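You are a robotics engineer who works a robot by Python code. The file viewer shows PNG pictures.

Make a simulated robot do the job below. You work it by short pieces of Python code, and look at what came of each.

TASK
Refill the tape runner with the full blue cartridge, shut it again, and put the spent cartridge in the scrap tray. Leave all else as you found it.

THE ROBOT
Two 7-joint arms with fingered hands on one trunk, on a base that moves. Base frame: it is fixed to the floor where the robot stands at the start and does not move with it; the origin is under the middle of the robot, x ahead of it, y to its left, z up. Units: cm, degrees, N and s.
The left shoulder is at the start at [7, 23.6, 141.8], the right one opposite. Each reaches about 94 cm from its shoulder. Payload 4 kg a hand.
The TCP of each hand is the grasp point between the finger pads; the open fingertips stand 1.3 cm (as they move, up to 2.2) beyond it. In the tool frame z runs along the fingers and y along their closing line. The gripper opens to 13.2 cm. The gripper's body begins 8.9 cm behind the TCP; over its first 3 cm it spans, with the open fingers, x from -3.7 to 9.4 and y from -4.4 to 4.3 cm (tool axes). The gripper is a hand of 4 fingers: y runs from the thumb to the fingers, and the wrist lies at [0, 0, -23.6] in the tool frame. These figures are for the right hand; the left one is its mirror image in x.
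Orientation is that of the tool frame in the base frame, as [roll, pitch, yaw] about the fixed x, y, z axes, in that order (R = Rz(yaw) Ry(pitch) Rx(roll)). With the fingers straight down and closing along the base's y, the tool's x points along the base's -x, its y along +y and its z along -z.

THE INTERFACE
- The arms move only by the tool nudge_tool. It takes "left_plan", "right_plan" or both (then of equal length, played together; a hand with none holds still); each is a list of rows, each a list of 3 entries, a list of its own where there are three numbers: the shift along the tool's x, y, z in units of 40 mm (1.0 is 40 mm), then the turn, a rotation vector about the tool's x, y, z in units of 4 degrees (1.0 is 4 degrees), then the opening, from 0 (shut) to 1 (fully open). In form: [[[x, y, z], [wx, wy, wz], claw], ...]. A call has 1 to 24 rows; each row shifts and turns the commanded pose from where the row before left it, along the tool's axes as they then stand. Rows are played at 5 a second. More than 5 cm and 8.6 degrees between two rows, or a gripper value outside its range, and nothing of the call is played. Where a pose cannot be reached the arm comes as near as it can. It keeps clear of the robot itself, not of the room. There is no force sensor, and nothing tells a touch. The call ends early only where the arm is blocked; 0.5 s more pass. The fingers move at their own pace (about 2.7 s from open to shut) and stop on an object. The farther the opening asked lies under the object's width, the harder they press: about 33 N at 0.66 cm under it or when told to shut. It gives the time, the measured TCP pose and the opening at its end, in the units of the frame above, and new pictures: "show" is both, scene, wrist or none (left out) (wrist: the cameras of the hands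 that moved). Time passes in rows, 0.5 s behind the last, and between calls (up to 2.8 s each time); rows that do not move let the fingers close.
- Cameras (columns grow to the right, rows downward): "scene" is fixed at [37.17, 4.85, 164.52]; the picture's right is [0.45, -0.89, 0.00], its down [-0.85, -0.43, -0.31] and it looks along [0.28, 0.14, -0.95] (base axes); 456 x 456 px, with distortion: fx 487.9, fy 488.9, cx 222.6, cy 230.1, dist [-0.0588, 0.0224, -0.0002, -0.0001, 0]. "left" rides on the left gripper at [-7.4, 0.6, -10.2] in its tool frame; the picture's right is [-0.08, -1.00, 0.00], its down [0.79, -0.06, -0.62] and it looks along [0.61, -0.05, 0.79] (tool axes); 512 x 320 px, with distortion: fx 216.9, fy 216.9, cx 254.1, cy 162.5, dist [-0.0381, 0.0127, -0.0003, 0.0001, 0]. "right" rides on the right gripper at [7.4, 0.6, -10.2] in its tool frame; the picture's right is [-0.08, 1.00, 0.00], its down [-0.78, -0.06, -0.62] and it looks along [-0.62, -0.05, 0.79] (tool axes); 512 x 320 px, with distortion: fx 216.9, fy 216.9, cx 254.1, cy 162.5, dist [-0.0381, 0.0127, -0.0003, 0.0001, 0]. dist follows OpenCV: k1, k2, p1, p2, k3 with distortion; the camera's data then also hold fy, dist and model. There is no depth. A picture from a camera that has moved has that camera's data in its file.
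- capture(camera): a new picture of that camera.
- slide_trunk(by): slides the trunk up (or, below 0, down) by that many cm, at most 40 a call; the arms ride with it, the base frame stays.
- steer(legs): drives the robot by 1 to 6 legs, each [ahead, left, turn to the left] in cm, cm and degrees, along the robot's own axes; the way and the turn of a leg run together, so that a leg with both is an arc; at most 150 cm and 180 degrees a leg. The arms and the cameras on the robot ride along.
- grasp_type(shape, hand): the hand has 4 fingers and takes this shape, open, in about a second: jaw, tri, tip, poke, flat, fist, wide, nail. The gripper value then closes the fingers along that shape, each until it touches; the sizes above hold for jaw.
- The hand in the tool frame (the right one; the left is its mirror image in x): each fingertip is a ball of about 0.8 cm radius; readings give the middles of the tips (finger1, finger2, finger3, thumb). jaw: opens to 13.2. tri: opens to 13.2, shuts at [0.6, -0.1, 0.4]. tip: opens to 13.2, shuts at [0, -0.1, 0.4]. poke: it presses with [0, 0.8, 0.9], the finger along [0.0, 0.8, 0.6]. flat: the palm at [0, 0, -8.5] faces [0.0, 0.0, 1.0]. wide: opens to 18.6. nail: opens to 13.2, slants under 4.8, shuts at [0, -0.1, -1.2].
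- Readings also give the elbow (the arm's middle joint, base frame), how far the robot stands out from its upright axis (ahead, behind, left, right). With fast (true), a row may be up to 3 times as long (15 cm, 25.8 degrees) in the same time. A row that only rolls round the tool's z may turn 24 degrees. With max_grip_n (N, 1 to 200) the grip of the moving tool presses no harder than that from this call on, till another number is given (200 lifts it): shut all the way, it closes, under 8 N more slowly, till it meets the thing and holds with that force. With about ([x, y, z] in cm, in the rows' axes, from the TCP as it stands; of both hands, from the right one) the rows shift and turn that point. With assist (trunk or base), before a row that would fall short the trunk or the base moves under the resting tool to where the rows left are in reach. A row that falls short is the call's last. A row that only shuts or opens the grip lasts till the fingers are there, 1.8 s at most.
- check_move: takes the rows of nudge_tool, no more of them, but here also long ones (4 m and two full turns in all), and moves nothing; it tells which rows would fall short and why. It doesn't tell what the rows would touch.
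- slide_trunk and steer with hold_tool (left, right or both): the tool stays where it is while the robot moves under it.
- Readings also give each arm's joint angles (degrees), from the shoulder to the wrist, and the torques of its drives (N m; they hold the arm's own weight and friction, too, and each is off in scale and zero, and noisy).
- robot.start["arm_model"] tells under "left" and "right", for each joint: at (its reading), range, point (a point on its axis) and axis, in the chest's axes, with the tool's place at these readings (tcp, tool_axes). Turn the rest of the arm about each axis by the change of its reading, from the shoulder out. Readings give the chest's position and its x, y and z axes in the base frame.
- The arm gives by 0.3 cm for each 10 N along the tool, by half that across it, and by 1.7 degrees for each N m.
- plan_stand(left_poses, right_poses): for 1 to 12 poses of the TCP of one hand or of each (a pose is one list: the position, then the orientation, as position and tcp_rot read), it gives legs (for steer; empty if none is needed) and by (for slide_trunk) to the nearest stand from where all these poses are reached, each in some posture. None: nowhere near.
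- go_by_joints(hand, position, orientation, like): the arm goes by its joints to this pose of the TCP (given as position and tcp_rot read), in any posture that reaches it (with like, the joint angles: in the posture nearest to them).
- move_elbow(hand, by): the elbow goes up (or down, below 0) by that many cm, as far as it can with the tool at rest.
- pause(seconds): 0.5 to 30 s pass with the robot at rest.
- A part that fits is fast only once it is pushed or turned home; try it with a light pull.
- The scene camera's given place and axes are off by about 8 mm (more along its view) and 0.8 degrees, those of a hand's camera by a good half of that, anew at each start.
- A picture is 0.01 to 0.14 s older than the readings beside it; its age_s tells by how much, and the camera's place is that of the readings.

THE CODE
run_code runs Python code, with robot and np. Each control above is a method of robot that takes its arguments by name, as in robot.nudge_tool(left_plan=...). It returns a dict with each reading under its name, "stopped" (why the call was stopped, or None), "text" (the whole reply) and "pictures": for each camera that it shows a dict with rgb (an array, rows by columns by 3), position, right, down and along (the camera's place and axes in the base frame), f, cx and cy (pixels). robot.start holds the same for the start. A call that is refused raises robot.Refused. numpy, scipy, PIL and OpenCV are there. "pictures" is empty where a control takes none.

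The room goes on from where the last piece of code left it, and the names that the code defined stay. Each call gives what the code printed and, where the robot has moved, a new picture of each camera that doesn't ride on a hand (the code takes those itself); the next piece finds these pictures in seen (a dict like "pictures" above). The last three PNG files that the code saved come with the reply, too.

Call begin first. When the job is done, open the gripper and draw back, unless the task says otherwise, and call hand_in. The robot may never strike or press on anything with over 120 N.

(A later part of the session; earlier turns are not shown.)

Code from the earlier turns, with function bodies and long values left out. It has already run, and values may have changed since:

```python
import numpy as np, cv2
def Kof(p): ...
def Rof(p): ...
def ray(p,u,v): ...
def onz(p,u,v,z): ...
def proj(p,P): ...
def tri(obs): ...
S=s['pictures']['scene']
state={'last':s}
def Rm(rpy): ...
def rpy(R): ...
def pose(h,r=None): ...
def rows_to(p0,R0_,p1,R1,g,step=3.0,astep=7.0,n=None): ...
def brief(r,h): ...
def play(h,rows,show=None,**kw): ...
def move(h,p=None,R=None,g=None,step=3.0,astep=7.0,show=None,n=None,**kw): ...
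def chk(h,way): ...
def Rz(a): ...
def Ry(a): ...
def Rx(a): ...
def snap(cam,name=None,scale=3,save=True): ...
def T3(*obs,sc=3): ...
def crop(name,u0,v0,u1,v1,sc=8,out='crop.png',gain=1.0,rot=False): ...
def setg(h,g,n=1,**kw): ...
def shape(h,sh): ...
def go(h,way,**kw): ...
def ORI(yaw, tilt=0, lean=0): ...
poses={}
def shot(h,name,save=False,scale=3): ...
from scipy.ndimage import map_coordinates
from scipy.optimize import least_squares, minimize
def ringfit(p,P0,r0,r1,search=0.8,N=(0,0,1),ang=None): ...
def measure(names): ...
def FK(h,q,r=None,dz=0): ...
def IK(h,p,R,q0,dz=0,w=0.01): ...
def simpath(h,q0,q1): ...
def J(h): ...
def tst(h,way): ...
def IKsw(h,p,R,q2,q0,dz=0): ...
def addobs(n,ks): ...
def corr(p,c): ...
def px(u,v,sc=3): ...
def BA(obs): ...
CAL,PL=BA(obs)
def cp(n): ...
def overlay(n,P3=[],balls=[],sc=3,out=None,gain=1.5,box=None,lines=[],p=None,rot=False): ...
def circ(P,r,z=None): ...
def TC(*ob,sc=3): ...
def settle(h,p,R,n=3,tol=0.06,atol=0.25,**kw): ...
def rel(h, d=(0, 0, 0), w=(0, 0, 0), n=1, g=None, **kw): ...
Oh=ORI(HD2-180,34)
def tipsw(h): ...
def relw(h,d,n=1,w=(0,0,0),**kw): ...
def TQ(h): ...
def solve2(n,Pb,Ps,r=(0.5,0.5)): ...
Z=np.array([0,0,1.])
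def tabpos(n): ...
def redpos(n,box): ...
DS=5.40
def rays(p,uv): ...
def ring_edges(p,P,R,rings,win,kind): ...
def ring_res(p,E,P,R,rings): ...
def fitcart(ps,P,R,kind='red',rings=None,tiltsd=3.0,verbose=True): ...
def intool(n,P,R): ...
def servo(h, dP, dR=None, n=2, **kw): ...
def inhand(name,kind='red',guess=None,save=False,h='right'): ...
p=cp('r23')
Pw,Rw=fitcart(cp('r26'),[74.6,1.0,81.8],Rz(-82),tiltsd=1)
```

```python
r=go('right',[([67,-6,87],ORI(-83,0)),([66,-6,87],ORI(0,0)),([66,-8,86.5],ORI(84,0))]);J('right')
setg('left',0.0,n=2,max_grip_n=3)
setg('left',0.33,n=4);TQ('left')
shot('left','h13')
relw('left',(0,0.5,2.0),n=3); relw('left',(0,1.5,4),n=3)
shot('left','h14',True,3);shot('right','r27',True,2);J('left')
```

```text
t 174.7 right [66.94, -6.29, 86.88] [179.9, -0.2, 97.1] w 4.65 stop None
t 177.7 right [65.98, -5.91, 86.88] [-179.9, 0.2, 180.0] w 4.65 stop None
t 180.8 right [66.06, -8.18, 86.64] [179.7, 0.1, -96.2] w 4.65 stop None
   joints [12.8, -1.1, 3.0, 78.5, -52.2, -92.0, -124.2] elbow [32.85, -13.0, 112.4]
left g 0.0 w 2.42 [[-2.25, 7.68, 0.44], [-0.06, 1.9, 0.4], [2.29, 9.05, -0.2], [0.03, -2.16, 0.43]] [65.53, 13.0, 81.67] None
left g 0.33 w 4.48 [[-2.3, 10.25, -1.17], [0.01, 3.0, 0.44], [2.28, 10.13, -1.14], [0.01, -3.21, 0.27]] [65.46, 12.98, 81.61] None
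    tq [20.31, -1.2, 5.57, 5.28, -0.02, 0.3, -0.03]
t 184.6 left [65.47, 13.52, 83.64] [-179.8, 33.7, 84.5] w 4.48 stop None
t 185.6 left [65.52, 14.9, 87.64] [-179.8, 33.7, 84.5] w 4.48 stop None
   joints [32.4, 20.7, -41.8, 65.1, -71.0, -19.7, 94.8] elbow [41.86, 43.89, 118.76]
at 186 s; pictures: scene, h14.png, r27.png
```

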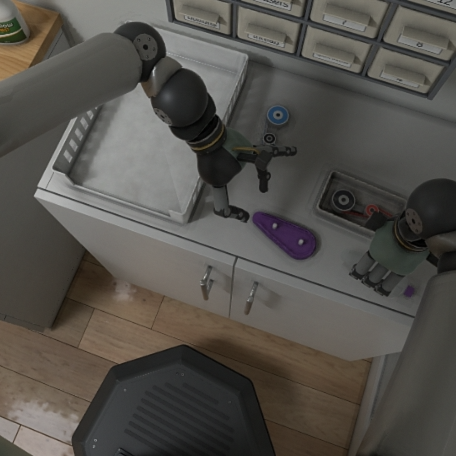

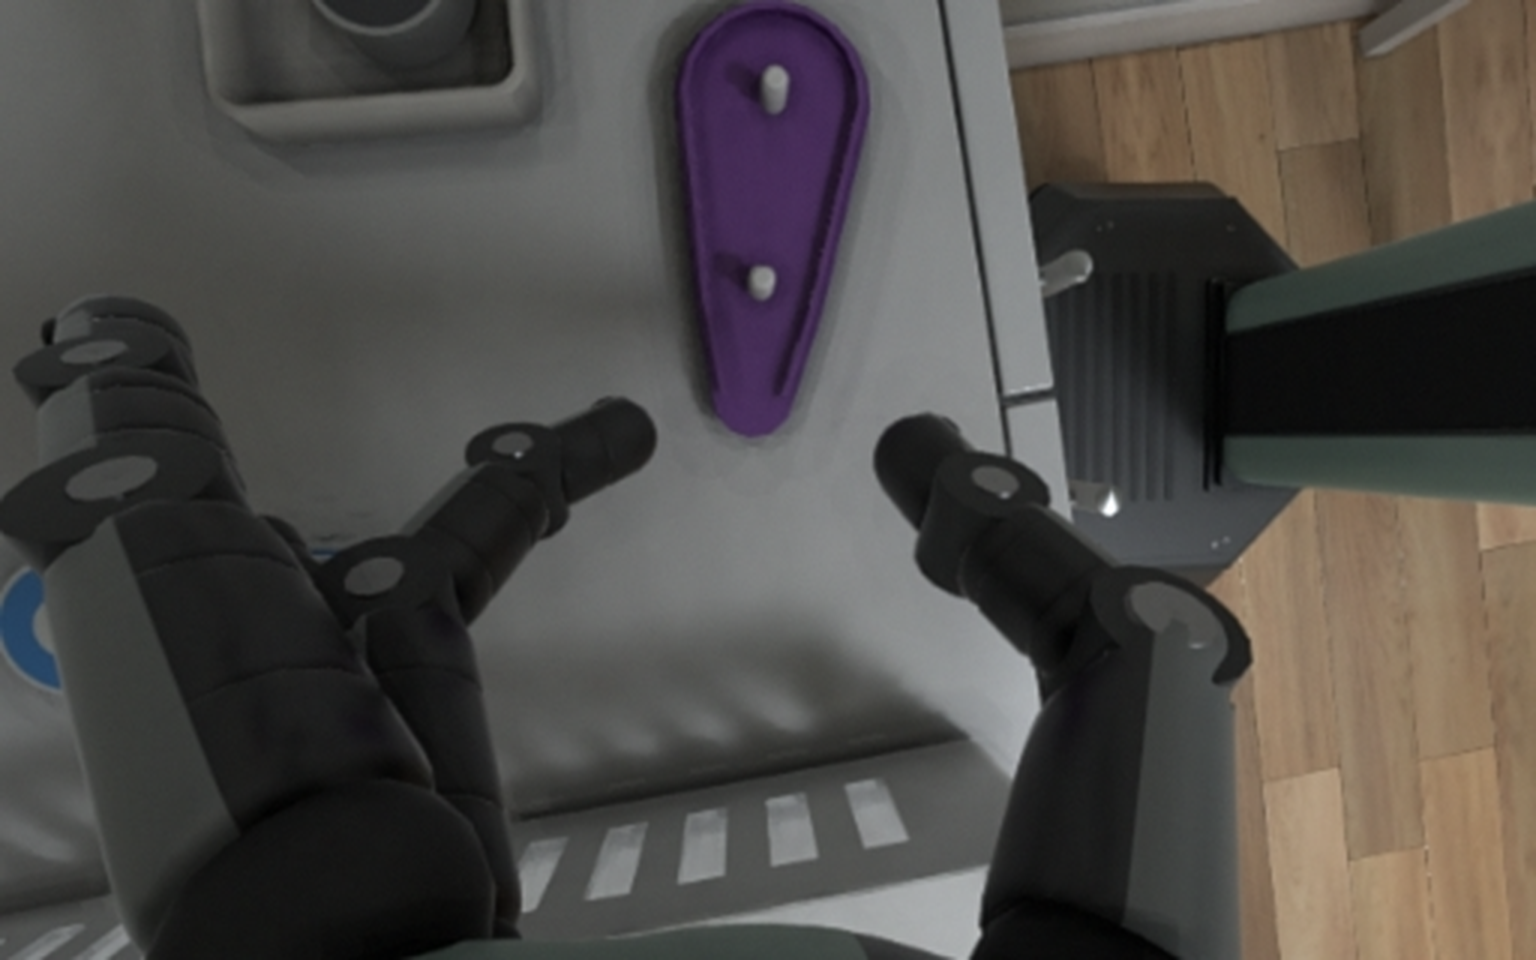

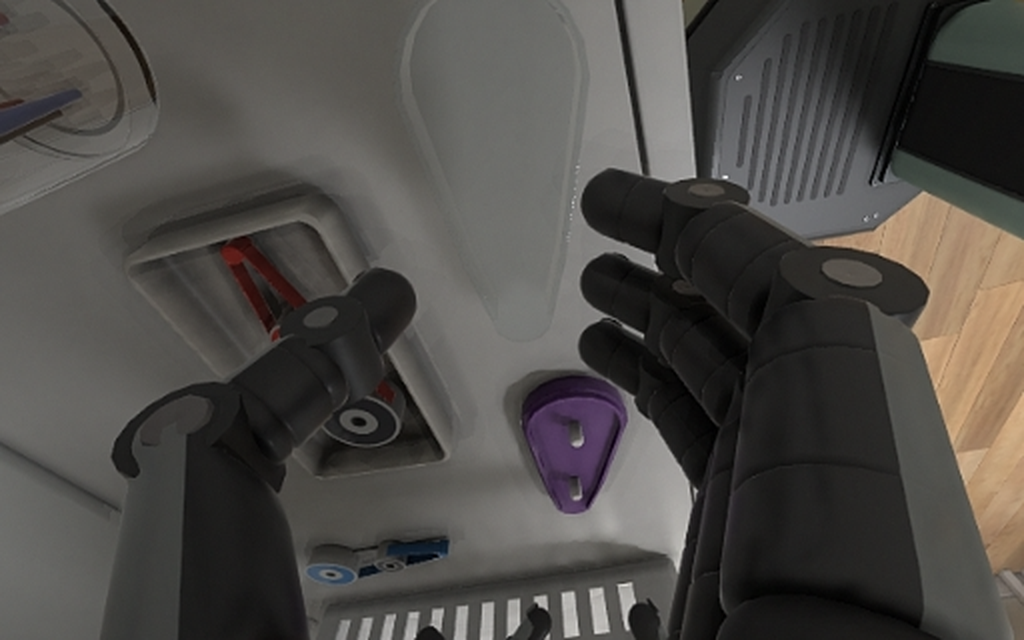

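```python
def JJ(h):
    q=state['last'][h+'_joint angles'];pts=FK(h,q)[2];print('   q',q,'elbow',pts[3],'j5',pts[4],'wrist',pts[5])
r=go('left',[([66,16,92],Oh)]);shape('left','jaw');setg('left',0.3,max_grip_n=200)
r=go('left',[([70,18,93],ORI(-50,33)),([74,18,94],ORI(-5,35))]);JJ('left')
r=go('right',[([66,-13,93],ORI(84,0))]);JJ('right')
if r:
    r=robot.slide_trunk(by=-6); state['last']=r; brief(r,'left');brief(r,'right');JJ('left')
```

```text
t 186.5 left [65.93, 16.02, 91.95] [-180.0, 34.2, 84.3] w 4.49 stop None
left jaw 13.09 [[-2.33, 7.5, 0.56], [0.03, 7.06, 0.57], [2.36, 7.31, 0.61], [0.03, -7.33, 0.32]]
left g 0.3 w 3.95 [[-2.29, 2.77, 0.48], [0.03, 2.64, 0.52], [2.3, 2.78, 0.58], [-0.03, -3.02, 0.23]] [65.96, 16.01, 91.97] None
t 191.9 left [70.06, 18.08, 93.12] [179.6, 33.2, 130.0] w 3.95 stop None
t 193.7 left [73.82, 17.87, 93.88] [180.0, 34.7, 174.8] w 3.95 stop None
   q [18.4, 21.3, -46.3, 95.5, -9.7, -66.3, 144.5] elbow [ 34.55  44.05 115.13] j5 [ 55.51  25.24 113.84] wrist [ 60.19  18.94 113.64]
t 194.7 right [65.89, -13.0, 92.81] [-179.9, 0.0, -95.6] w 4.65 stop None
   q [14.0, -10.0, 21.0, 89.3, -58.4, -106.5, -135.6] elbow [ 33.22  -8.6  113.22] j5 [ 59.83 -17.84 114.52] wrist [ 65.68 -13.14 116.79]
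t 196.0 left [73.95, 17.89, 88.01] [179.8, 34.9, 174.7] w 3.95 stop None
t 196.0 right [65.99, -12.95, 86.81] [-179.9, -0.1, -95.6] w 4.65 stop None
   q [18.2, 21.2, -46.3, 95.2, -8.9, -66.0, 143.7] elbow [ 34.3   43.99 109.28] j5 [ 55.29  25.23 107.82] wrist [ 60.05  18.99 107.63]
at 196 s; pictures: scene
```

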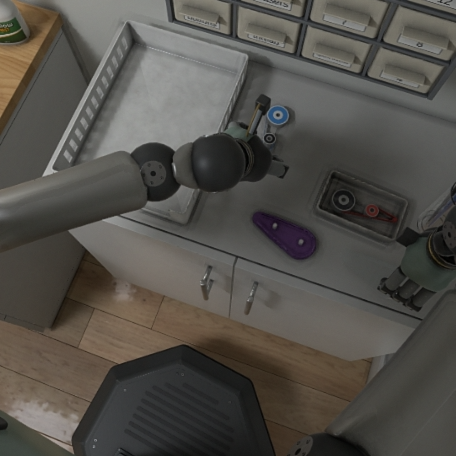

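```python
w1=onz(cp('r0'),*px(290,540,2),80.05);w2=onz(cp('r0'),*px(715,533,2),80.05);print(w1,w2)
nw=np.cross(w2-w1,Z);nw/=np.linalg.norm(nw)
for u,v in [(650,846),(1050,853)]:
    o,d=ray(cp('b2'),*px(u,v));print('rack back bottom',o+d*((w1-o)@nw)/(d@nw))
# calibrate scene roughly with known points
Pk=np.array([PL[0],PL[1],PL[2],PL[3],[70.05,3.9,82],[78.1,5.2,82],[72.1,-10.45,82],[80.2,-9.5,82],[58.83,24.11,86.6],[57.21,13.53,79.6]])
uk=np.array([px(u,v) for u,v in [(828,668),(751,622),(833,344),(807,415),(953,655),(993,535),(1190,730),(1218,608),(562,655),(711,772)]])
o=least_squares(lambda c:np.r_[((proj(corr(S,c),Pk)-uk)/np.array([.3]*4+[1.5]*6)[:,None]).ravel(),c[:3]/0.6,c[3:]/0.6],np.zeros(6));CS=o.x;print(CS,(proj(corr(S,CS),Pk)-uk).round(1).tolist())
SC=corr(S,CS)
for z in (103,104,105): print(z,onz(SC,*px(510,66),z),onz(SC,*px(1290,298),z))
print('letter tray top far',onz(SC,*px(742,168),86.6),'near',onz(SC,*px(562,655),86.6))
r=go('left',[([82,17,87],ORI(-3,35))]);JJ('left')
shot('left','k0',True,3);Pb,Rb=fitcart(cp('k0'),PL[2],Rz(188),'blue',tiltsd=0.1)
```

```text
[102.37 -11.03  80.05] [97.26 25.75 80.05]
rack back bottom [100.88  -0.3  105.59]
rack back bottom [ 96.91  28.28 105.52]
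[-0.19 -0.18 -0.07 -0.54 -0.73 -0.63] [[0.2, 0.2], [0.0, 0.1], [-0.1, 0.1], [-0.0, -0.0], [-0.0, -1.3], [-1.9, -1.2], [-0.5, -0.7], [1.5, -0.4], [-0.7, -6.6], [-0.1, 0.8]]
103 [ 80.41  37.53 103.  ] [ 85.95  -3.03 103.  ]
104 [ 79.71  37.   104.  ] [ 85.16  -2.9  104.  ]
105 [ 79.01  36.47 105.  ] [ 84.37  -2.77 105.  ]
letter tray top far [91.68 29.07 86.6 ] near [57.85 23.43 86.6 ]
t 197.0 left [81.9, 16.97, 86.88] [-179.8, 34.7, 177.0] w 3.95 stop None
   q [27.2, 13.1, -44.0, 77.3, -11.0, -60.8, 142.5] elbow [ 39.74  39.39 110.24] j5 [ 62.82  23.48 107.24] wrist [ 68.12  17.74 106.5 ]
   ring res [(58, -0.008), (26, 0.002), (32, -0.005), (36, -0.001)] sd 0.01
   P [85.82 19.21 81.6 ] small [80.47 18.47 81.6 ] rpy [   0.01   -0.05 -172.08]
at 197 s; pictures: scene, k0.png
```

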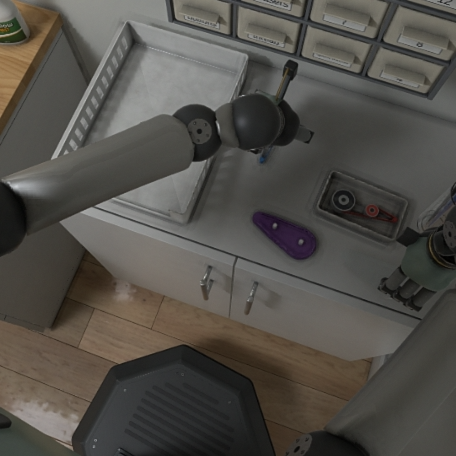

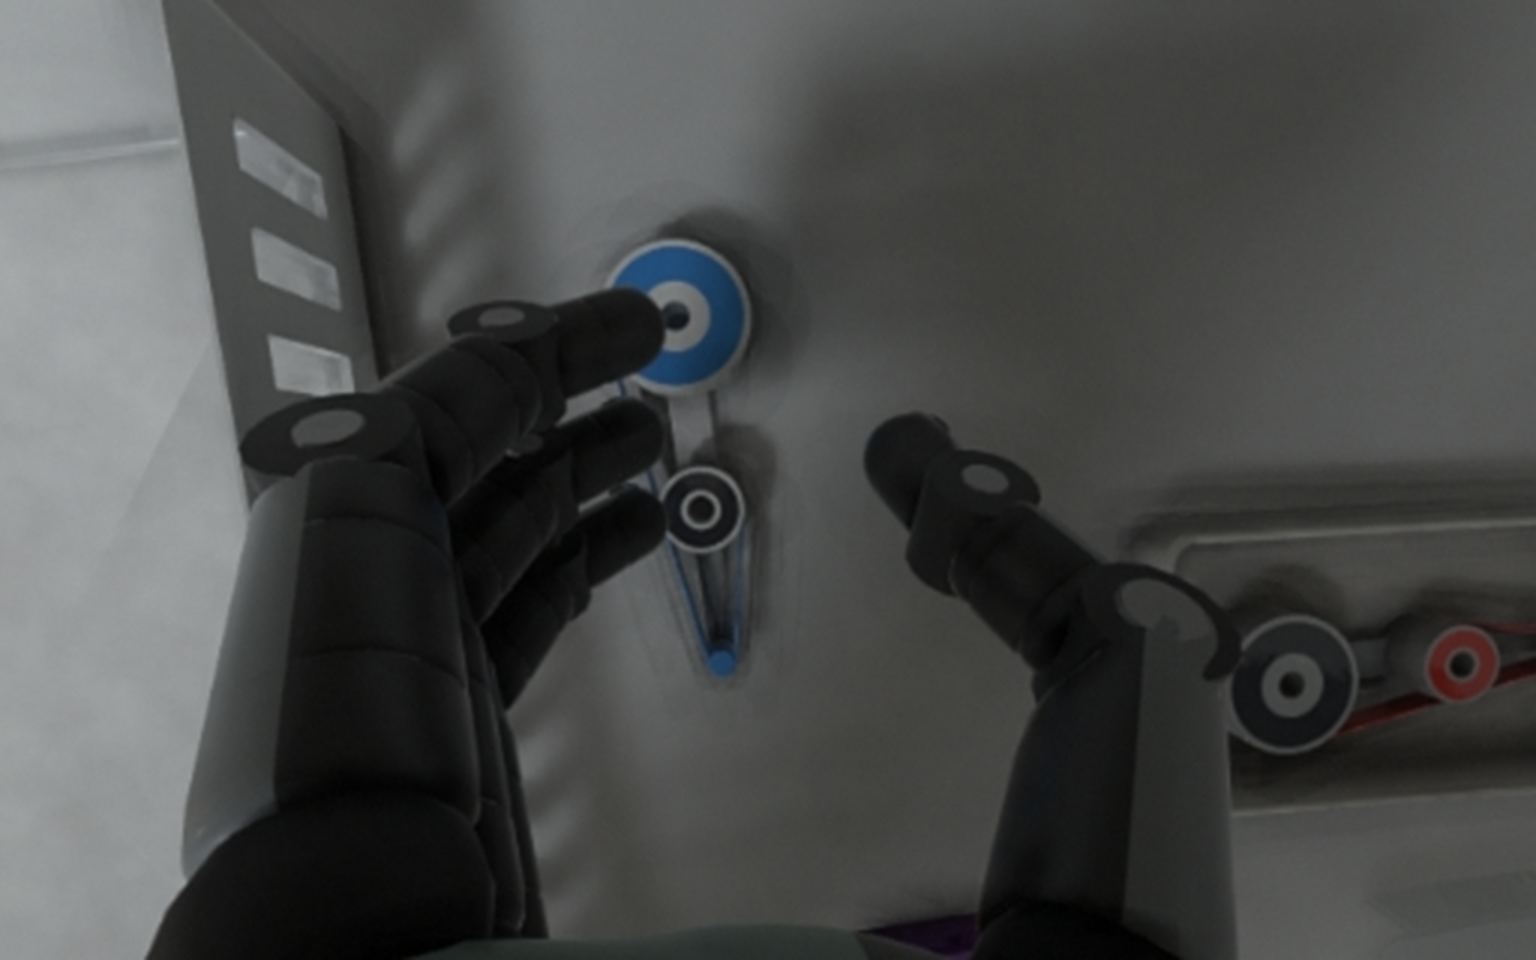

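```python
setg('left',0.7)
Op=ORI(0,42)
def f3(): return np.array([2.3,state['last']['left_fingertips'][2][1],0.52])
def f3to(P,O=None,**kw):
    O=Op if O is None else O
    return go('left',[(np.array(P)-O@f3(),O)],**kw)
def f3w(): P,R=pose('left');return P+R@f3()
def rackgap(h):
    pts=FK(h,state['last'][h+'_joint angles'])[2]
    return [round(float(np.hypot(max(0,81.9-0.136*p[1]-p[0]),max(0,105.5-p[2]))-4),1) for p in pts[4:6]]
St=np.array([85.82,19.23,0])+3.6*np.array([np.cos(np.radians(55)),np.sin(np.radians(55)),0])
r=f3to([83,21.5,84],step=2);JJ('left');print(rackgap('left'))
r=f3to(St+[0,0,83.2],step=1.5);JJ('left');print(rackgap('left'),f3w())
shot('left','k1',True,3)
```

```text
left g 0.7 w 9.07 [[-2.31, 5.35, 0.47], [0.02, 5.42, 0.45], [2.38, 5.31, 0.66], [0.01, -5.51, 0.44]] [81.92, 16.98, 86.97] None
t 199.5 left [84.44, 16.29, 85.81] [179.8, 42.2, 179.8] w 9.07 stop None
   q [30.8, 12.5, -54.6, 70.5, 4.0, -53.8, 142.2] elbow [ 41.22  38.55 111.07] j5 [ 62.3   21.06 104.39] wrist [ 68.31  16.08 103.56]
[12.8, 7.6]
t 200.9 left [89.15, 16.85, 85.12] [179.8, 42.2, 179.9] w 9.07 stop None
   q [36.5, 7.7, -52.3, 56.6, -0.1, -47.1, 142.6] elbow [ 44.26  35.73 112.96] j5 [ 66.92  21.19 104.58] wrist [ 73.1   16.64 102.96]
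[8.1, 3.0] [87.79 22.16 83.2 ]
at 201 s; pictures: scene, k1.png
```

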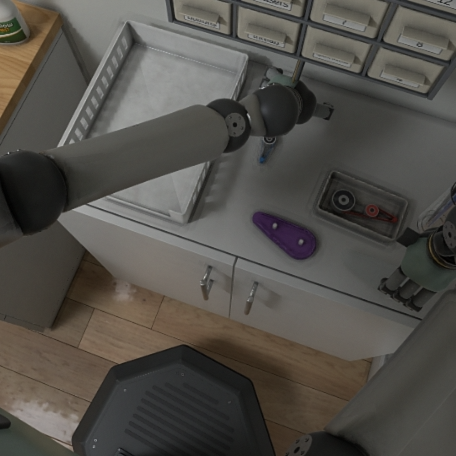

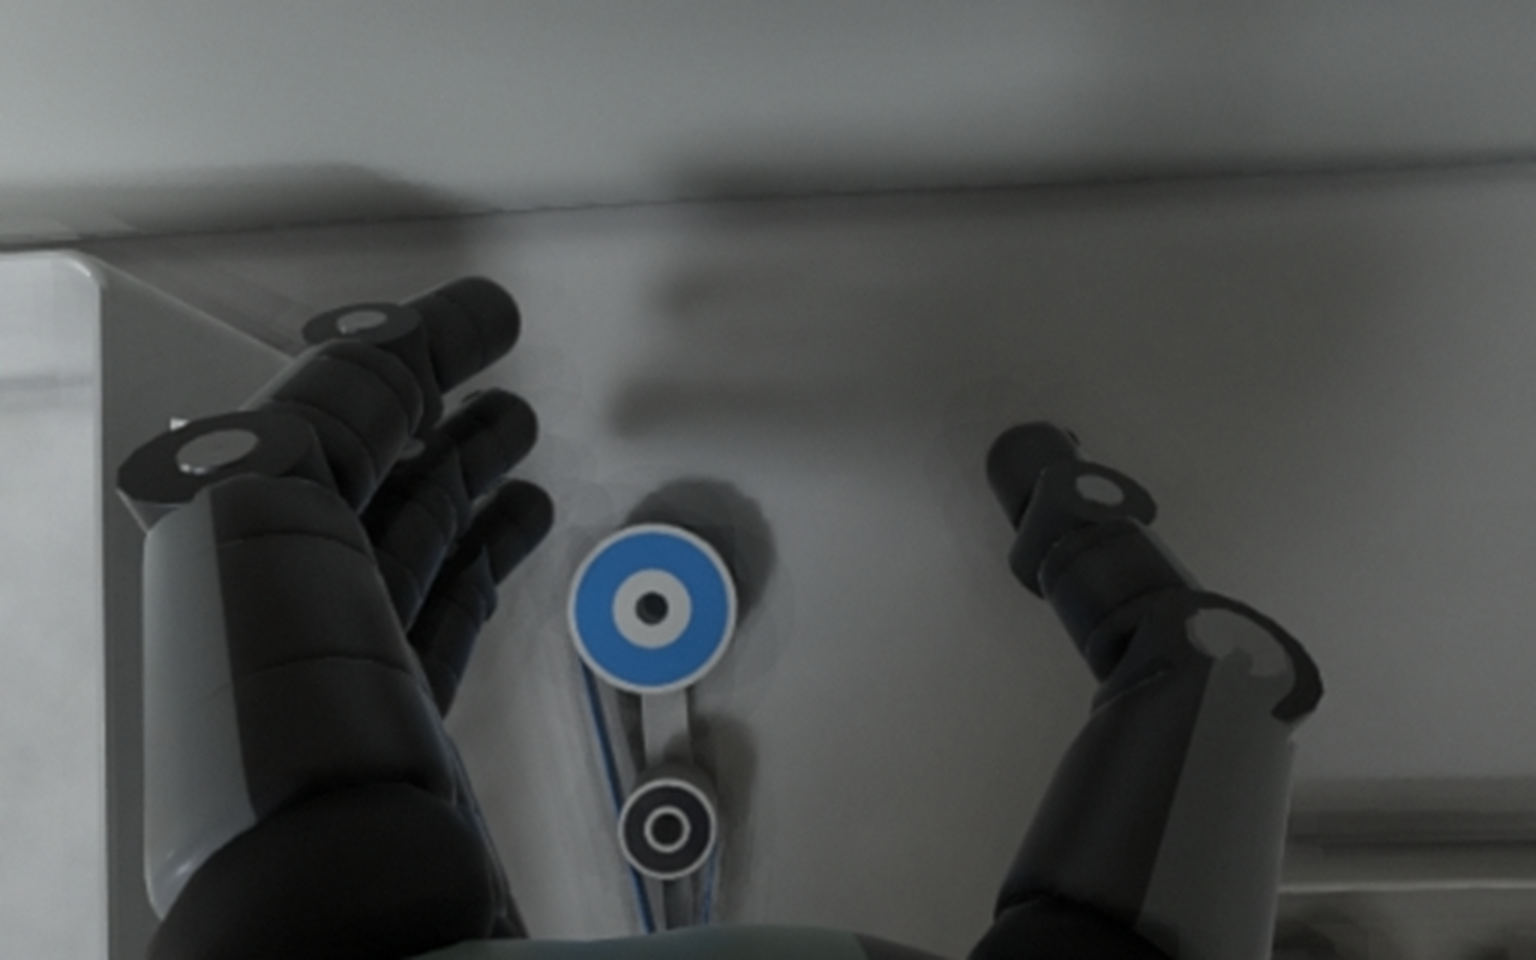

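```python
def seeblue(name,P,R,save=False):
    shot('left',name,save,3);p=cp(name)
    P,R=fitcart(p,P,R,'blue',tiltsd=0.1,verbose=False);f=f3w()
    d=f-P;print('   big',P,'hd',round(rpy(R)[2]%360,1),'nose',P+10*R[:,0],'| tip rel: dist %.2f ang %.0f dz %.2f'%(np.hypot(*d[:2]),np.degrees(np.arctan2(d[1],d[0])),d[2]));return P,R
Pb,Rb=seeblue('k2',Pb,Rb);TQ('left')
relw('left',(0,0,Pb[2]-0.22-f3w()[2]),n=4);TQ('left');Pb,Rb=seeblue('k2',Pb,Rb)
def push(dist,ang,n=None):
    d=dist*np.array([np.cos(np.radians(ang)),np.sin(np.radians(ang)),0]);relw('left',d,n=n or max(2,int(dist/0.4)));TQ('left')
push(2.2,228);shot('left','k3',True,3)
```

```text
big [85.68 19.25 81.63] hd 188.0 nose [75.78 17.86 81.68] | tip rel: dist 3.60 ang 54 dz 1.58
    tq [21.7, -3.29, 5.84, 7.06, 1.17, 0.1, -0.02]
t 202.1 left [89.18, 16.83, 83.35] [179.8, 42.2, 179.8] w 9.07 stop None
    tq [22.13, -4.01, 5.66, 7.25, 1.23, 0.19, 0.0]
   big [85.78 19.21 81.55] hd 188.0 nose [75.88 17.81 81.61] | tip rel: dist 3.58 ang 55 dz -0.11
t 203.5 left [87.58, 15.22, 83.46] [179.8, 42.2, 179.8] w 9.07 stop None
    tq [21.4, -4.75, 5.57, 6.83, 1.18, 0.08, 0.03]
at 204 s; pictures: scene, k3.png
```

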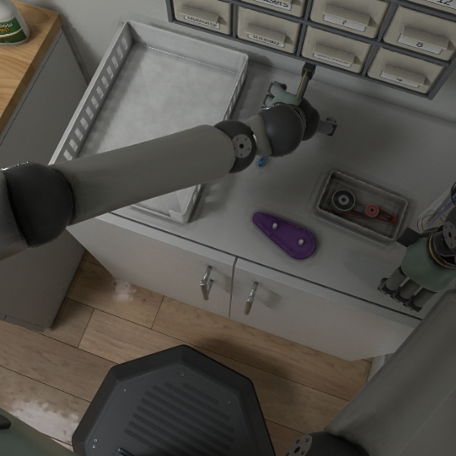

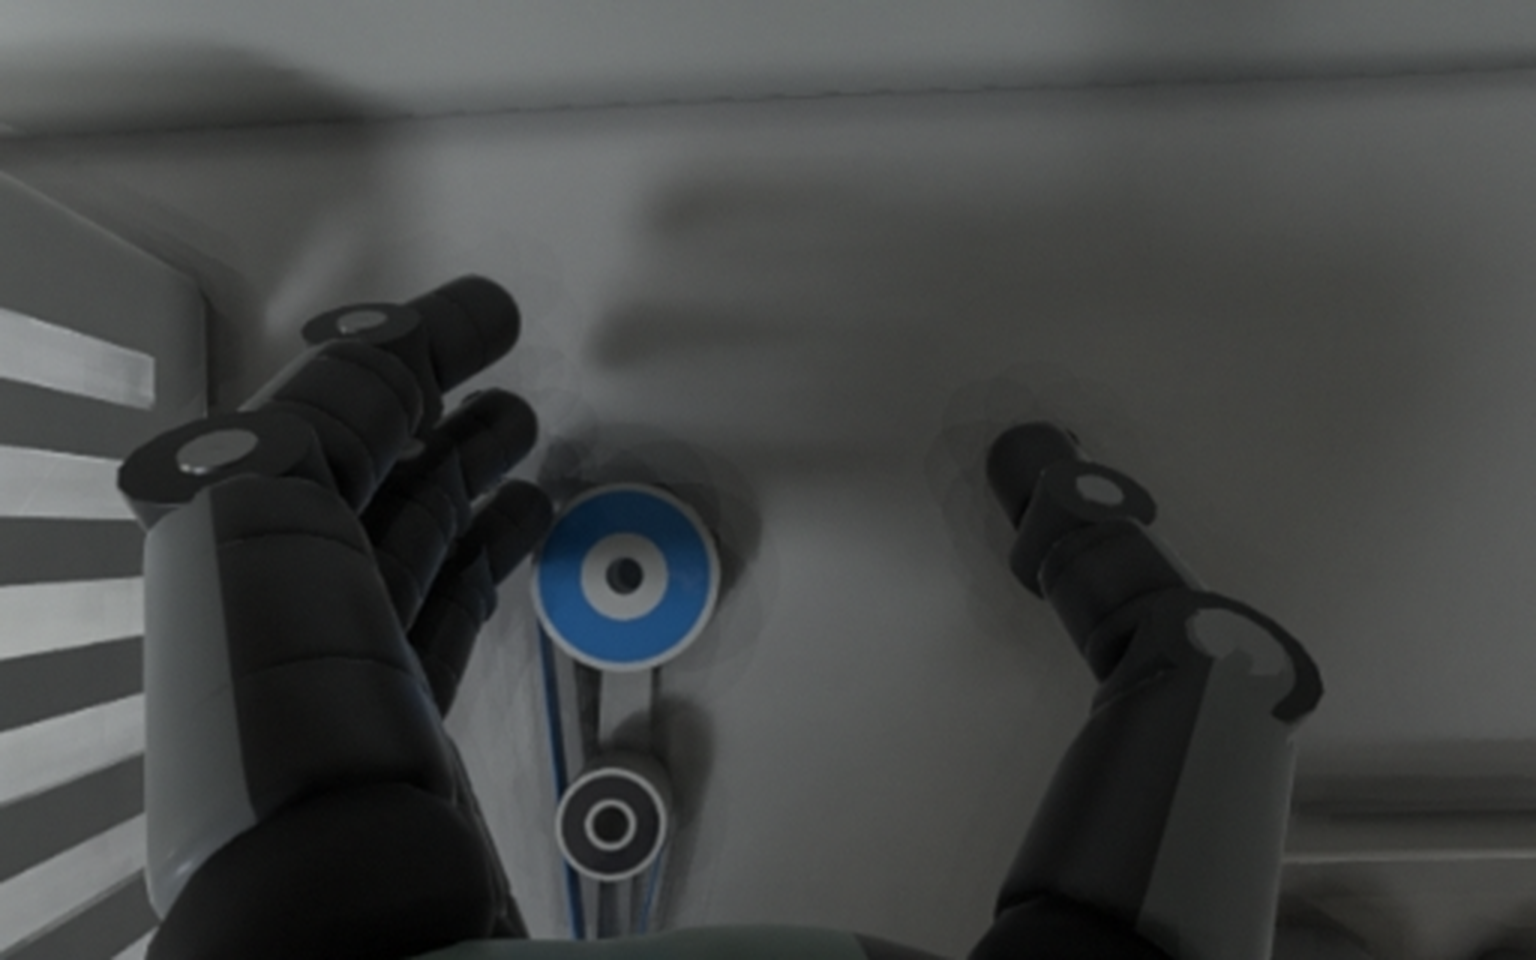

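```python
def findblue(p,hd0,z=81.57,span=35):
    a=p['rgb'].astype(float);m=((a[...,2]-a[...,0])>30).astype(np.uint8);m=cv2.morphologyEx(m,cv2.MORPH_OPEN,np.ones((4,4),np.uint8))
    k,l,st,ce=cv2.connectedComponentsWithStats(m);i=1+np.argmax(st[1:,4]);P=onz(p,st[i,0]+st[i,2]/2,st[i,1]+st[i,3]/2,z)
    P=ringfit(p,P,0.5,2.0,0.5)[1]
    best=None
    for hd in np.arange(hd0-span,hd0+span,1.0):
        C=P+DS*Rz(hd)[:,0];v=[]
        for r in (0.8,1.14,0.48):
            uv=proj(p,circ(C,r));v.append(map_coordinates(a.mean(2),[uv[:,1],uv[:,0]],order=1,mode='nearest').mean())
        sc=v[1]+v[2]-2*v[0]
        if best is None or sc>best[0]: best=(sc,hd)
    return P,best[1],best[0]
def seeb(name,hd0,save=False):
    shot('left',name,save,2);P,hd,sc=findblue(cp(name),hd0);d=f3w()-P
    print('   big',P,'hd',hd,'score %.0f'%sc,'nose',P+10*Rz(hd)[:,0],'| tip rel: dist %.2f ang %.0f dz %.2f'%(np.hypot(*d[:2]),np.degrees(np.arctan2(d[1],d[0])),d[2]));return P,hd
Pb,hb=seeb('k4',180)
relw('left',(0,0,-0.15))
push(2.5,225);Pb,hb=seeb('k4',hb-10,True)
push(2.5,220);Pb,hb=seeb('k5',hb-10,True)
```

```text
big [85.05 17.93 81.57] hd 181.0 score 151 nose [75.05 17.76 81.57] | tip rel: dist 2.86 ang 66 dz -0.03
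t 204.0 left [87.72, 15.2, 83.29] [179.7, 42.0, 179.9] w 9.07 stop None
t 205.6 left [85.84, 13.48, 83.38] [179.8, 42.0, 180.0] w 9.07 stop None
    tq [20.44, -5.43, 5.4, 6.69, 1.2, 0.23, -0.02]
   big [83.8  16.19 81.57] hd 174.0 score 163 nose [73.85 17.23 81.57] | tip rel: dist 2.69 ang 76 dz -0.10
t 207.2 left [83.85, 11.9, 83.4] [179.8, 42.0, 179.9] w 9.07 stop None
    tq [19.41, -5.08, 5.8, 7.09, 1.16, 0.07, -0.06]
   big [82.42 14.21 81.57] hd 167.0 score 131 nose [72.67 16.46 81.57] | tip rel: dist 3.00 ang 89 dz -0.08
at 207 s; pictures: scene, k4.png, k5.png
```

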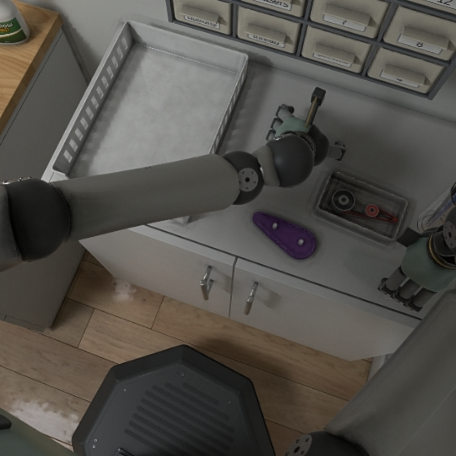

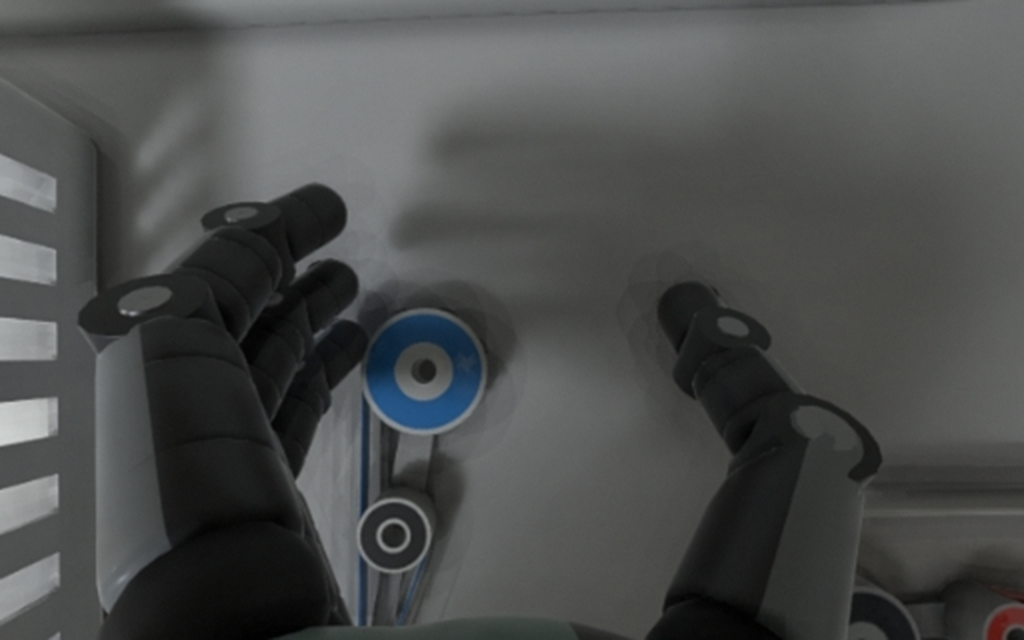

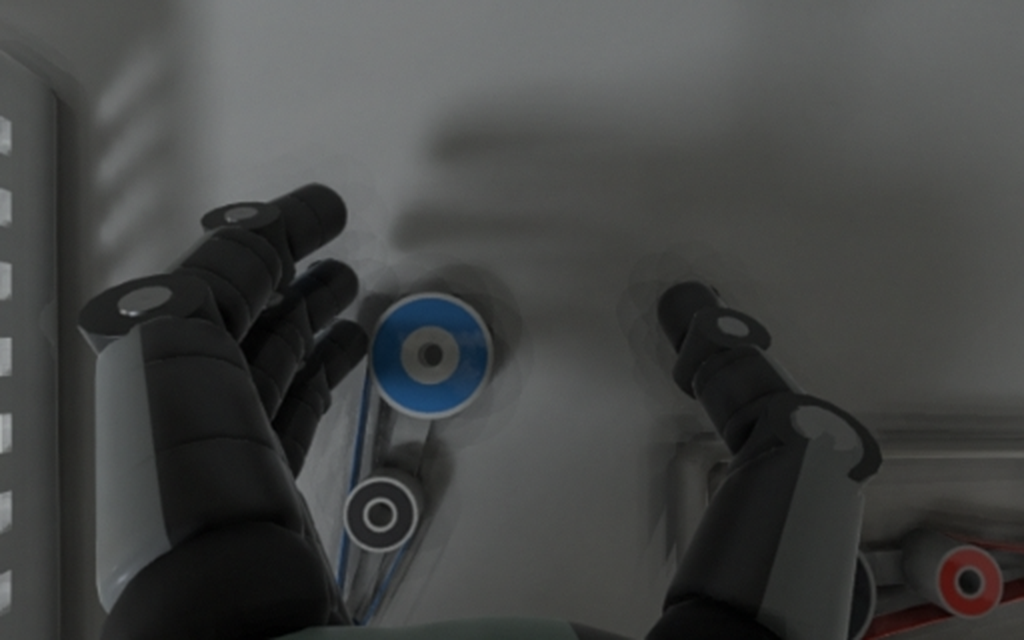

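```python
relw('left',(0,0.4,0),n=1);relw('left',(-1,0,2.0),n=3)
Ob=ORI(hb-180,25)
r=go('left',[([82,13.5,85],Ob)],step=1.5);JJ('left');print(rackgap('left'))
shape('left','tip');setg('left',0.45)
shot('left','k6',True,3);Pb,Rb=fitcart(cp('k6'),Pb,Rz(hb),'blue',tiltsd=0.1);print(tipsw('left'))
```

```text
t 207.6 left [83.89, 12.28, 83.29] [179.8, 41.9, 179.9] w 9.07 stop None
t 208.7 left [83.01, 12.11, 85.29] [179.8, 42.1, 180.0] w 9.07 stop None
t 209.9 left [81.92, 13.57, 85.1] [-179.8, 25.0, 167.2] w 9.07 stop None
   q [31.0, 4.2, -34.4, 64.4, -25.4, -61.7, 135.6] elbow [ 42.2   34.38 111.41] j5 [ 67.3   22.02 107.92] wrist [ 72.02  15.89 106.63]
[7.6, 3.7]
left tip 13.03 [[-2.25, 9.99, -0.91], [0.04, 7.4, 0.53], [2.27, 9.88, -0.94], [-0.04, -7.45, 0.35]]
left g 0.45 w 5.97 [[-2.25, 10.17, -1.14], [0.02, 3.71, 0.47], [2.28, 10.23, -1.27], [0.02, -3.96, 0.39]] [81.92, 13.58, 85.11] None
   ring res [(72, -0.007), (36, 0.001), (36, -0.002), (36, -0.001)] sd 0.007
   P [82.42 14.33 81.67] small [77.17 15.58 81.7 ] rpy [ -0.    -0.32 166.55]
[[85.71 23.15 87.06]
 [82.92 17.15 84.66]
 [81.66 24.13 85.27]
 [81.18  9.69 84.76]]
at 213 s; pictures: scene, k6.png
```

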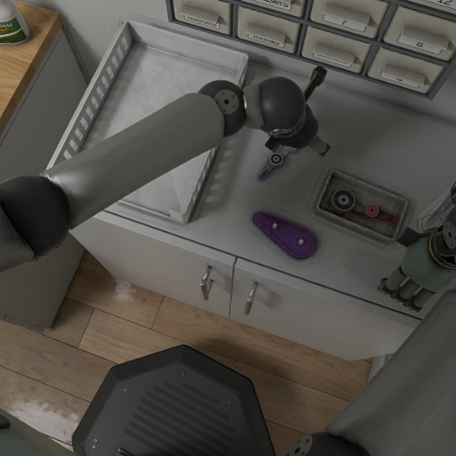

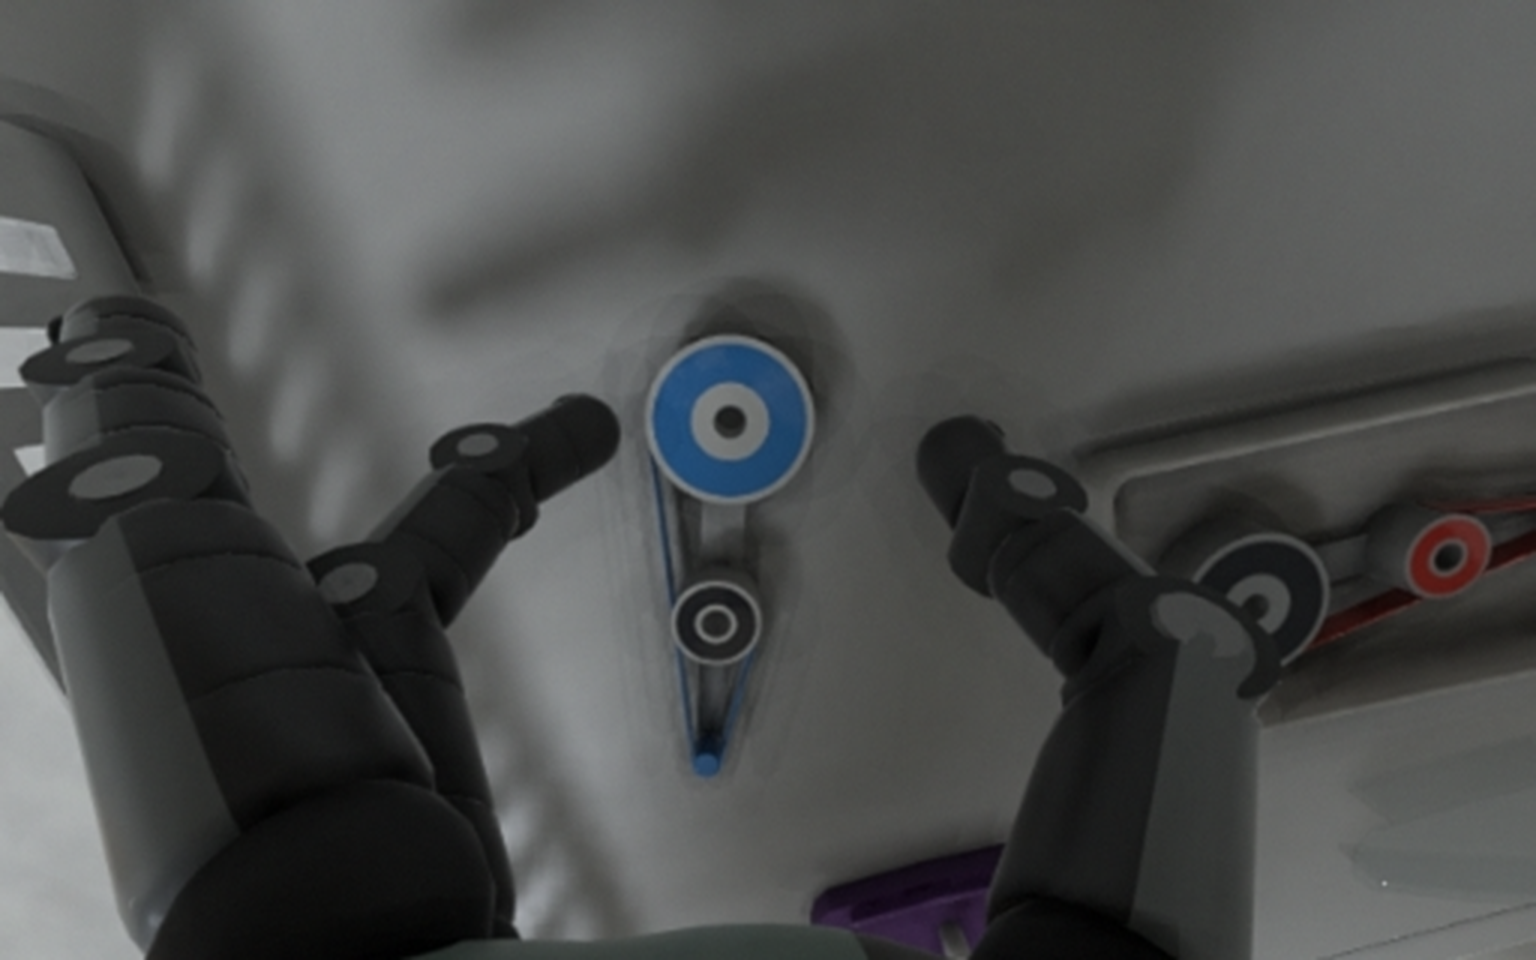

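```python
def pinchw(): P,R=pose('left');return P+R@np.array([0,-0.03,0.45])
d=Pb+[0,0,1.0]-pinchw();relw('left',d,n=4)
shot('left','k7');Pb,Rb=fitcart(cp('k7'),Pb,Rb,'blue',tiltsd=0.1);print(pinchw()-Pb,rackgap('left'));TQ('left')
relw('left',Pb+[0,0,-0.3]-pinchw(),n=4)
shot('left','k7');Pb,Rb=fitcart(cp('k7'),Pb,Rb,'blue',tiltsd=0.1);print(pinchw()-Pb,rackgap('left'));TQ('left')
shot('left','k7',True,2)
```

```text
t 214.2 left [82.33, 14.39, 83.0] [-179.8, 25.0, 167.2] w 5.98 stop None
   ring res [(72, -0.003), (36, 0.003), (36, -0.001), (36, -0.005)] sd 0.006
   P [82.47 14.22 81.53] small [77.21 15.46 81.56] rpy [ -0.01  -0.36 166.75]
[0.04 0.09 1.07] [7.5, 3.4]
    tq [20.67, -3.48, 4.57, 7.92, 0.72, 0.03, -0.01]
t 215.4 left [82.23, 14.34, 81.64] [-179.9, 25.0, 167.2] w 5.98 stop None
   ring res [(72, -0.003), (36, 0.001), (36, 0.001), (36, -0.007)] sd 0.007
   P [82.43 14.24 81.58] small [77.17 15.49 81.61] rpy [ -0.02  -0.41 166.69]
[-0.02  0.03 -0.34] [7.6, 3.7]
    tq [21.14, -3.97, 4.93, 7.76, 0.71, 0.03, 0.0]
at 215 s; pictures: scene, k7.png
```

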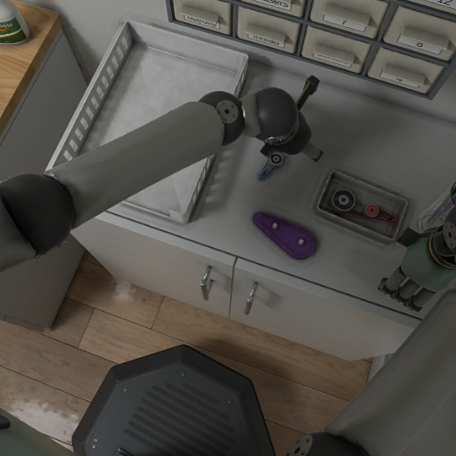

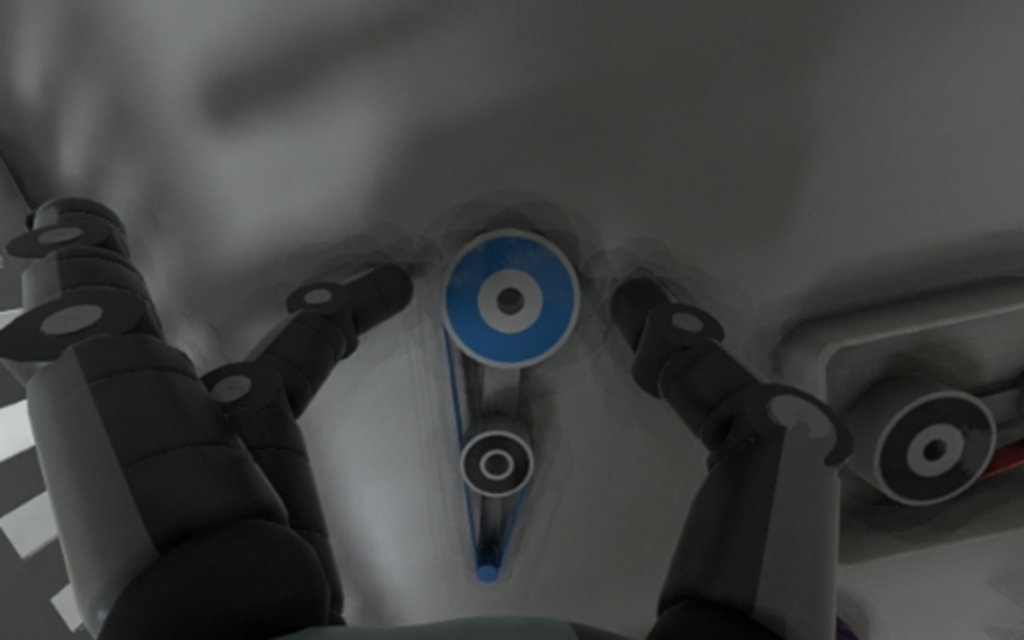

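```python
setg('left',0.24,n=8,max_grip_n=12);TQ('left')
shot('left','k8');Pb,Rb=fitcart(cp('k8'),Pb,Rb,'blue',tiltsd=2);print(pinchw()-Pb)
relw('left',(0,0,0.5),n=3)
shot('left','k8',True,2);Pb,Rb=fitcart(cp('k8'),Pb+[0,0,.5],Rb,'blue',tiltsd=3);print(pinchw()-Pb)
tst('left',[([78,12.5,82.2],ORI(-40,25)),([73.6,11.8,82.2],ORI(-75,25))])
```

```text
left g 0.24 w 3.68 [[-2.33, 7.81, 0.37], [-0.08, 2.47, 0.49], [2.33, 8.23, 0.15], [0.0, -2.81, 0.28]] [82.21, 14.38, 81.69] None
    tq [20.52, -4.8, 3.87, 7.33, 0.46, 0.19, 0.15]
   ring res [(69, -0.001), (36, 0.005), (36, 0.002), (36, -0.009)] sd 0.007
   P [82.34 14.16 81.69] small [77.1  15.47 81.67] rpy [  0.06   0.29 165.97]
[ 0.05  0.15 -0.41]
t 219.4 left [82.22, 14.33, 82.12] [-179.8, 25.0, 167.3] w 3.72 stop None
   ring res [(70, -0.002), (36, 0.003), (36, 0.0), (36, -0.008)] sd 0.006
   P [82.29 14.09 82.14] small [77.05 15.4  82.1 ] rpy [  0.06   0.49 166.04]
[ 0.11  0.16 -0.43]
2 every row is in reach
at 219 s; pictures: scene, k8.png
```

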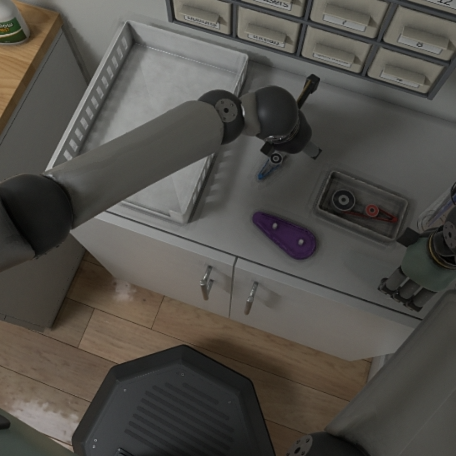

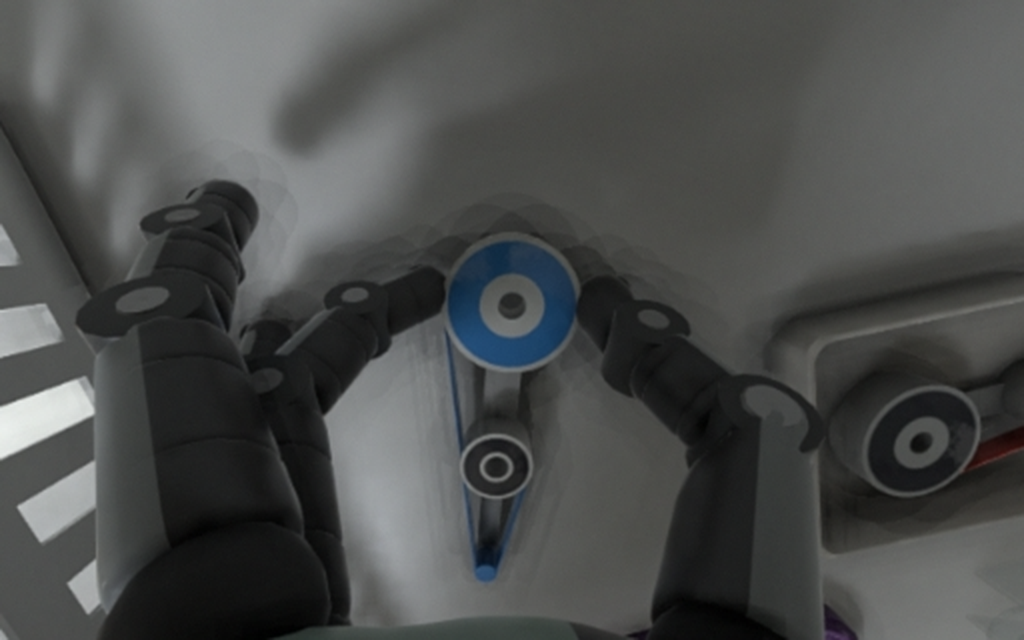

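```python
_,Pt_,Rt=poses['k8'];state['inhL']=(Rt.T@(Pb-Pt_),Rt.T@Rb)
def inL(name,save=False,sc=3):
    shot('left',name,save,sc);_,Pt_,Rt=poses[name];a,b=state['inhL']
    P,R=fitcart(cp(name),Pt_+Rt@a,Rt@b,'blue',tiltsd=3,verbose=False);a,b=Rt.T@(P-Pt_),Rt.T@R;state['inhL']=(a,b)
    print('   in hand',a,rpy(b),'| world',P,P+DS*R[:,0],rpy(R));return P,R
r=go('left',[([81,14,83],ORI(-13,25)),([76,12,83.2],ORI(-25,25))],step=1.5);JJ('left');print(rackgap('left'));inL('k9')
r=robot.slide_trunk(by=4); state['last']=r; brief(r,'left');brief(r,'right');JJ('left');print(rackgap('left'))
tst('left',[([71,9,85],ORI(-60,25)),([69.5,6,85],ORI(-96,25)),([64.7,5,85],ORI(-96,25)),([64.7,5,82.5],ORI(-96,25))])
```

```text
t 220.2 left [81.02, 14.07, 82.87] [-179.8, 25.0, 166.7] w 3.65 stop None
t 221.5 left [76.02, 11.94, 83.31] [-179.9, 24.8, 155.0] w 3.65 stop None
   q [24.1, 7.8, -35.6, 74.1, -32.1, -60.3, 132.5] elbow [ 38.44  36.52 109.27] j5 [ 62.98  22.95 106.35] wrist [ 66.65  16.15 104.95]
[11.8, 9.1]
   in hand [-0.09 -0.07  0.08] [-179.4    23.94    1.36] | world [76.1  11.83 83.27] [71.26 14.22 83.19] [  0.12   0.86 153.72]
t 222.6 left [76.01, 11.83, 87.37] [-179.8, 24.9, 155.1] w 3.65 stop None
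t 222.6 right [65.97, -13.04, 90.7] [180.0, -0.1, -95.6] w 4.65 stop None
   q [24.6, 8.0, -36.0, 74.1, -33.0, -60.2, 133.9] elbow [ 38.72  36.56 113.31] j5 [ 63.21  22.89 110.49] wrist [ 66.76  16.04 109.04]
[11.6, 9.0]
4 every row is in reach
at 223 s; pictures: scene
```

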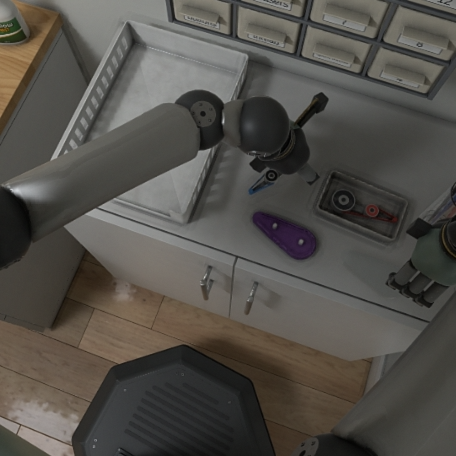

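```python
r=go('right',[([65,-8.5,86.5],ORI(84,0))]);JJ('right')
r=go('left',[([71,9,85.3],ORI(-60,24)),([68.7,4.9,85],ORI(-94.5,24))],step=1.5);JJ('left');print(rackgap('left'))
Pw,Rw=inL('k10',True);shot('right','r28',True,3)
```

```text
t 223.5 right [65.11, -8.28, 86.66] [-180.0, -0.1, -96.3] w 4.65 stop None
   q [10.7, -4.8, 7.6, 84.7, -54.1, -97.8, -126.5] elbow [ 31.49 -11.06 110.25] j5 [ 59.5  -14.19 109.43] wrist [ 64.78  -8.48 110.48]
t 225.1 left [70.96, 9.29, 85.2] [179.6, 24.0, 119.8] w 3.63 stop None
t 226.7 left [68.76, 4.85, 85.14] [-179.9, 24.1, 85.7] w 3.63 stop None
   q [39.4, 2.9, -43.6, 49.2, -65.6, -36.1, 94.4] elbow [ 45.81  33.14 118.37] j5 [ 70.08  21.02 110.67] wrist [ 69.22  14.27 106.77]
[5.0, 6.7]
   in hand [-0.11 -0.1   0.1 ] [-179.43   23.75    1.34] | world [68.65  4.72 85.1 ] [69.18 10.09 85.06] [ 0.11  0.35 84.43]
at 227 s; pictures: scene, k10.png, r28.png
```

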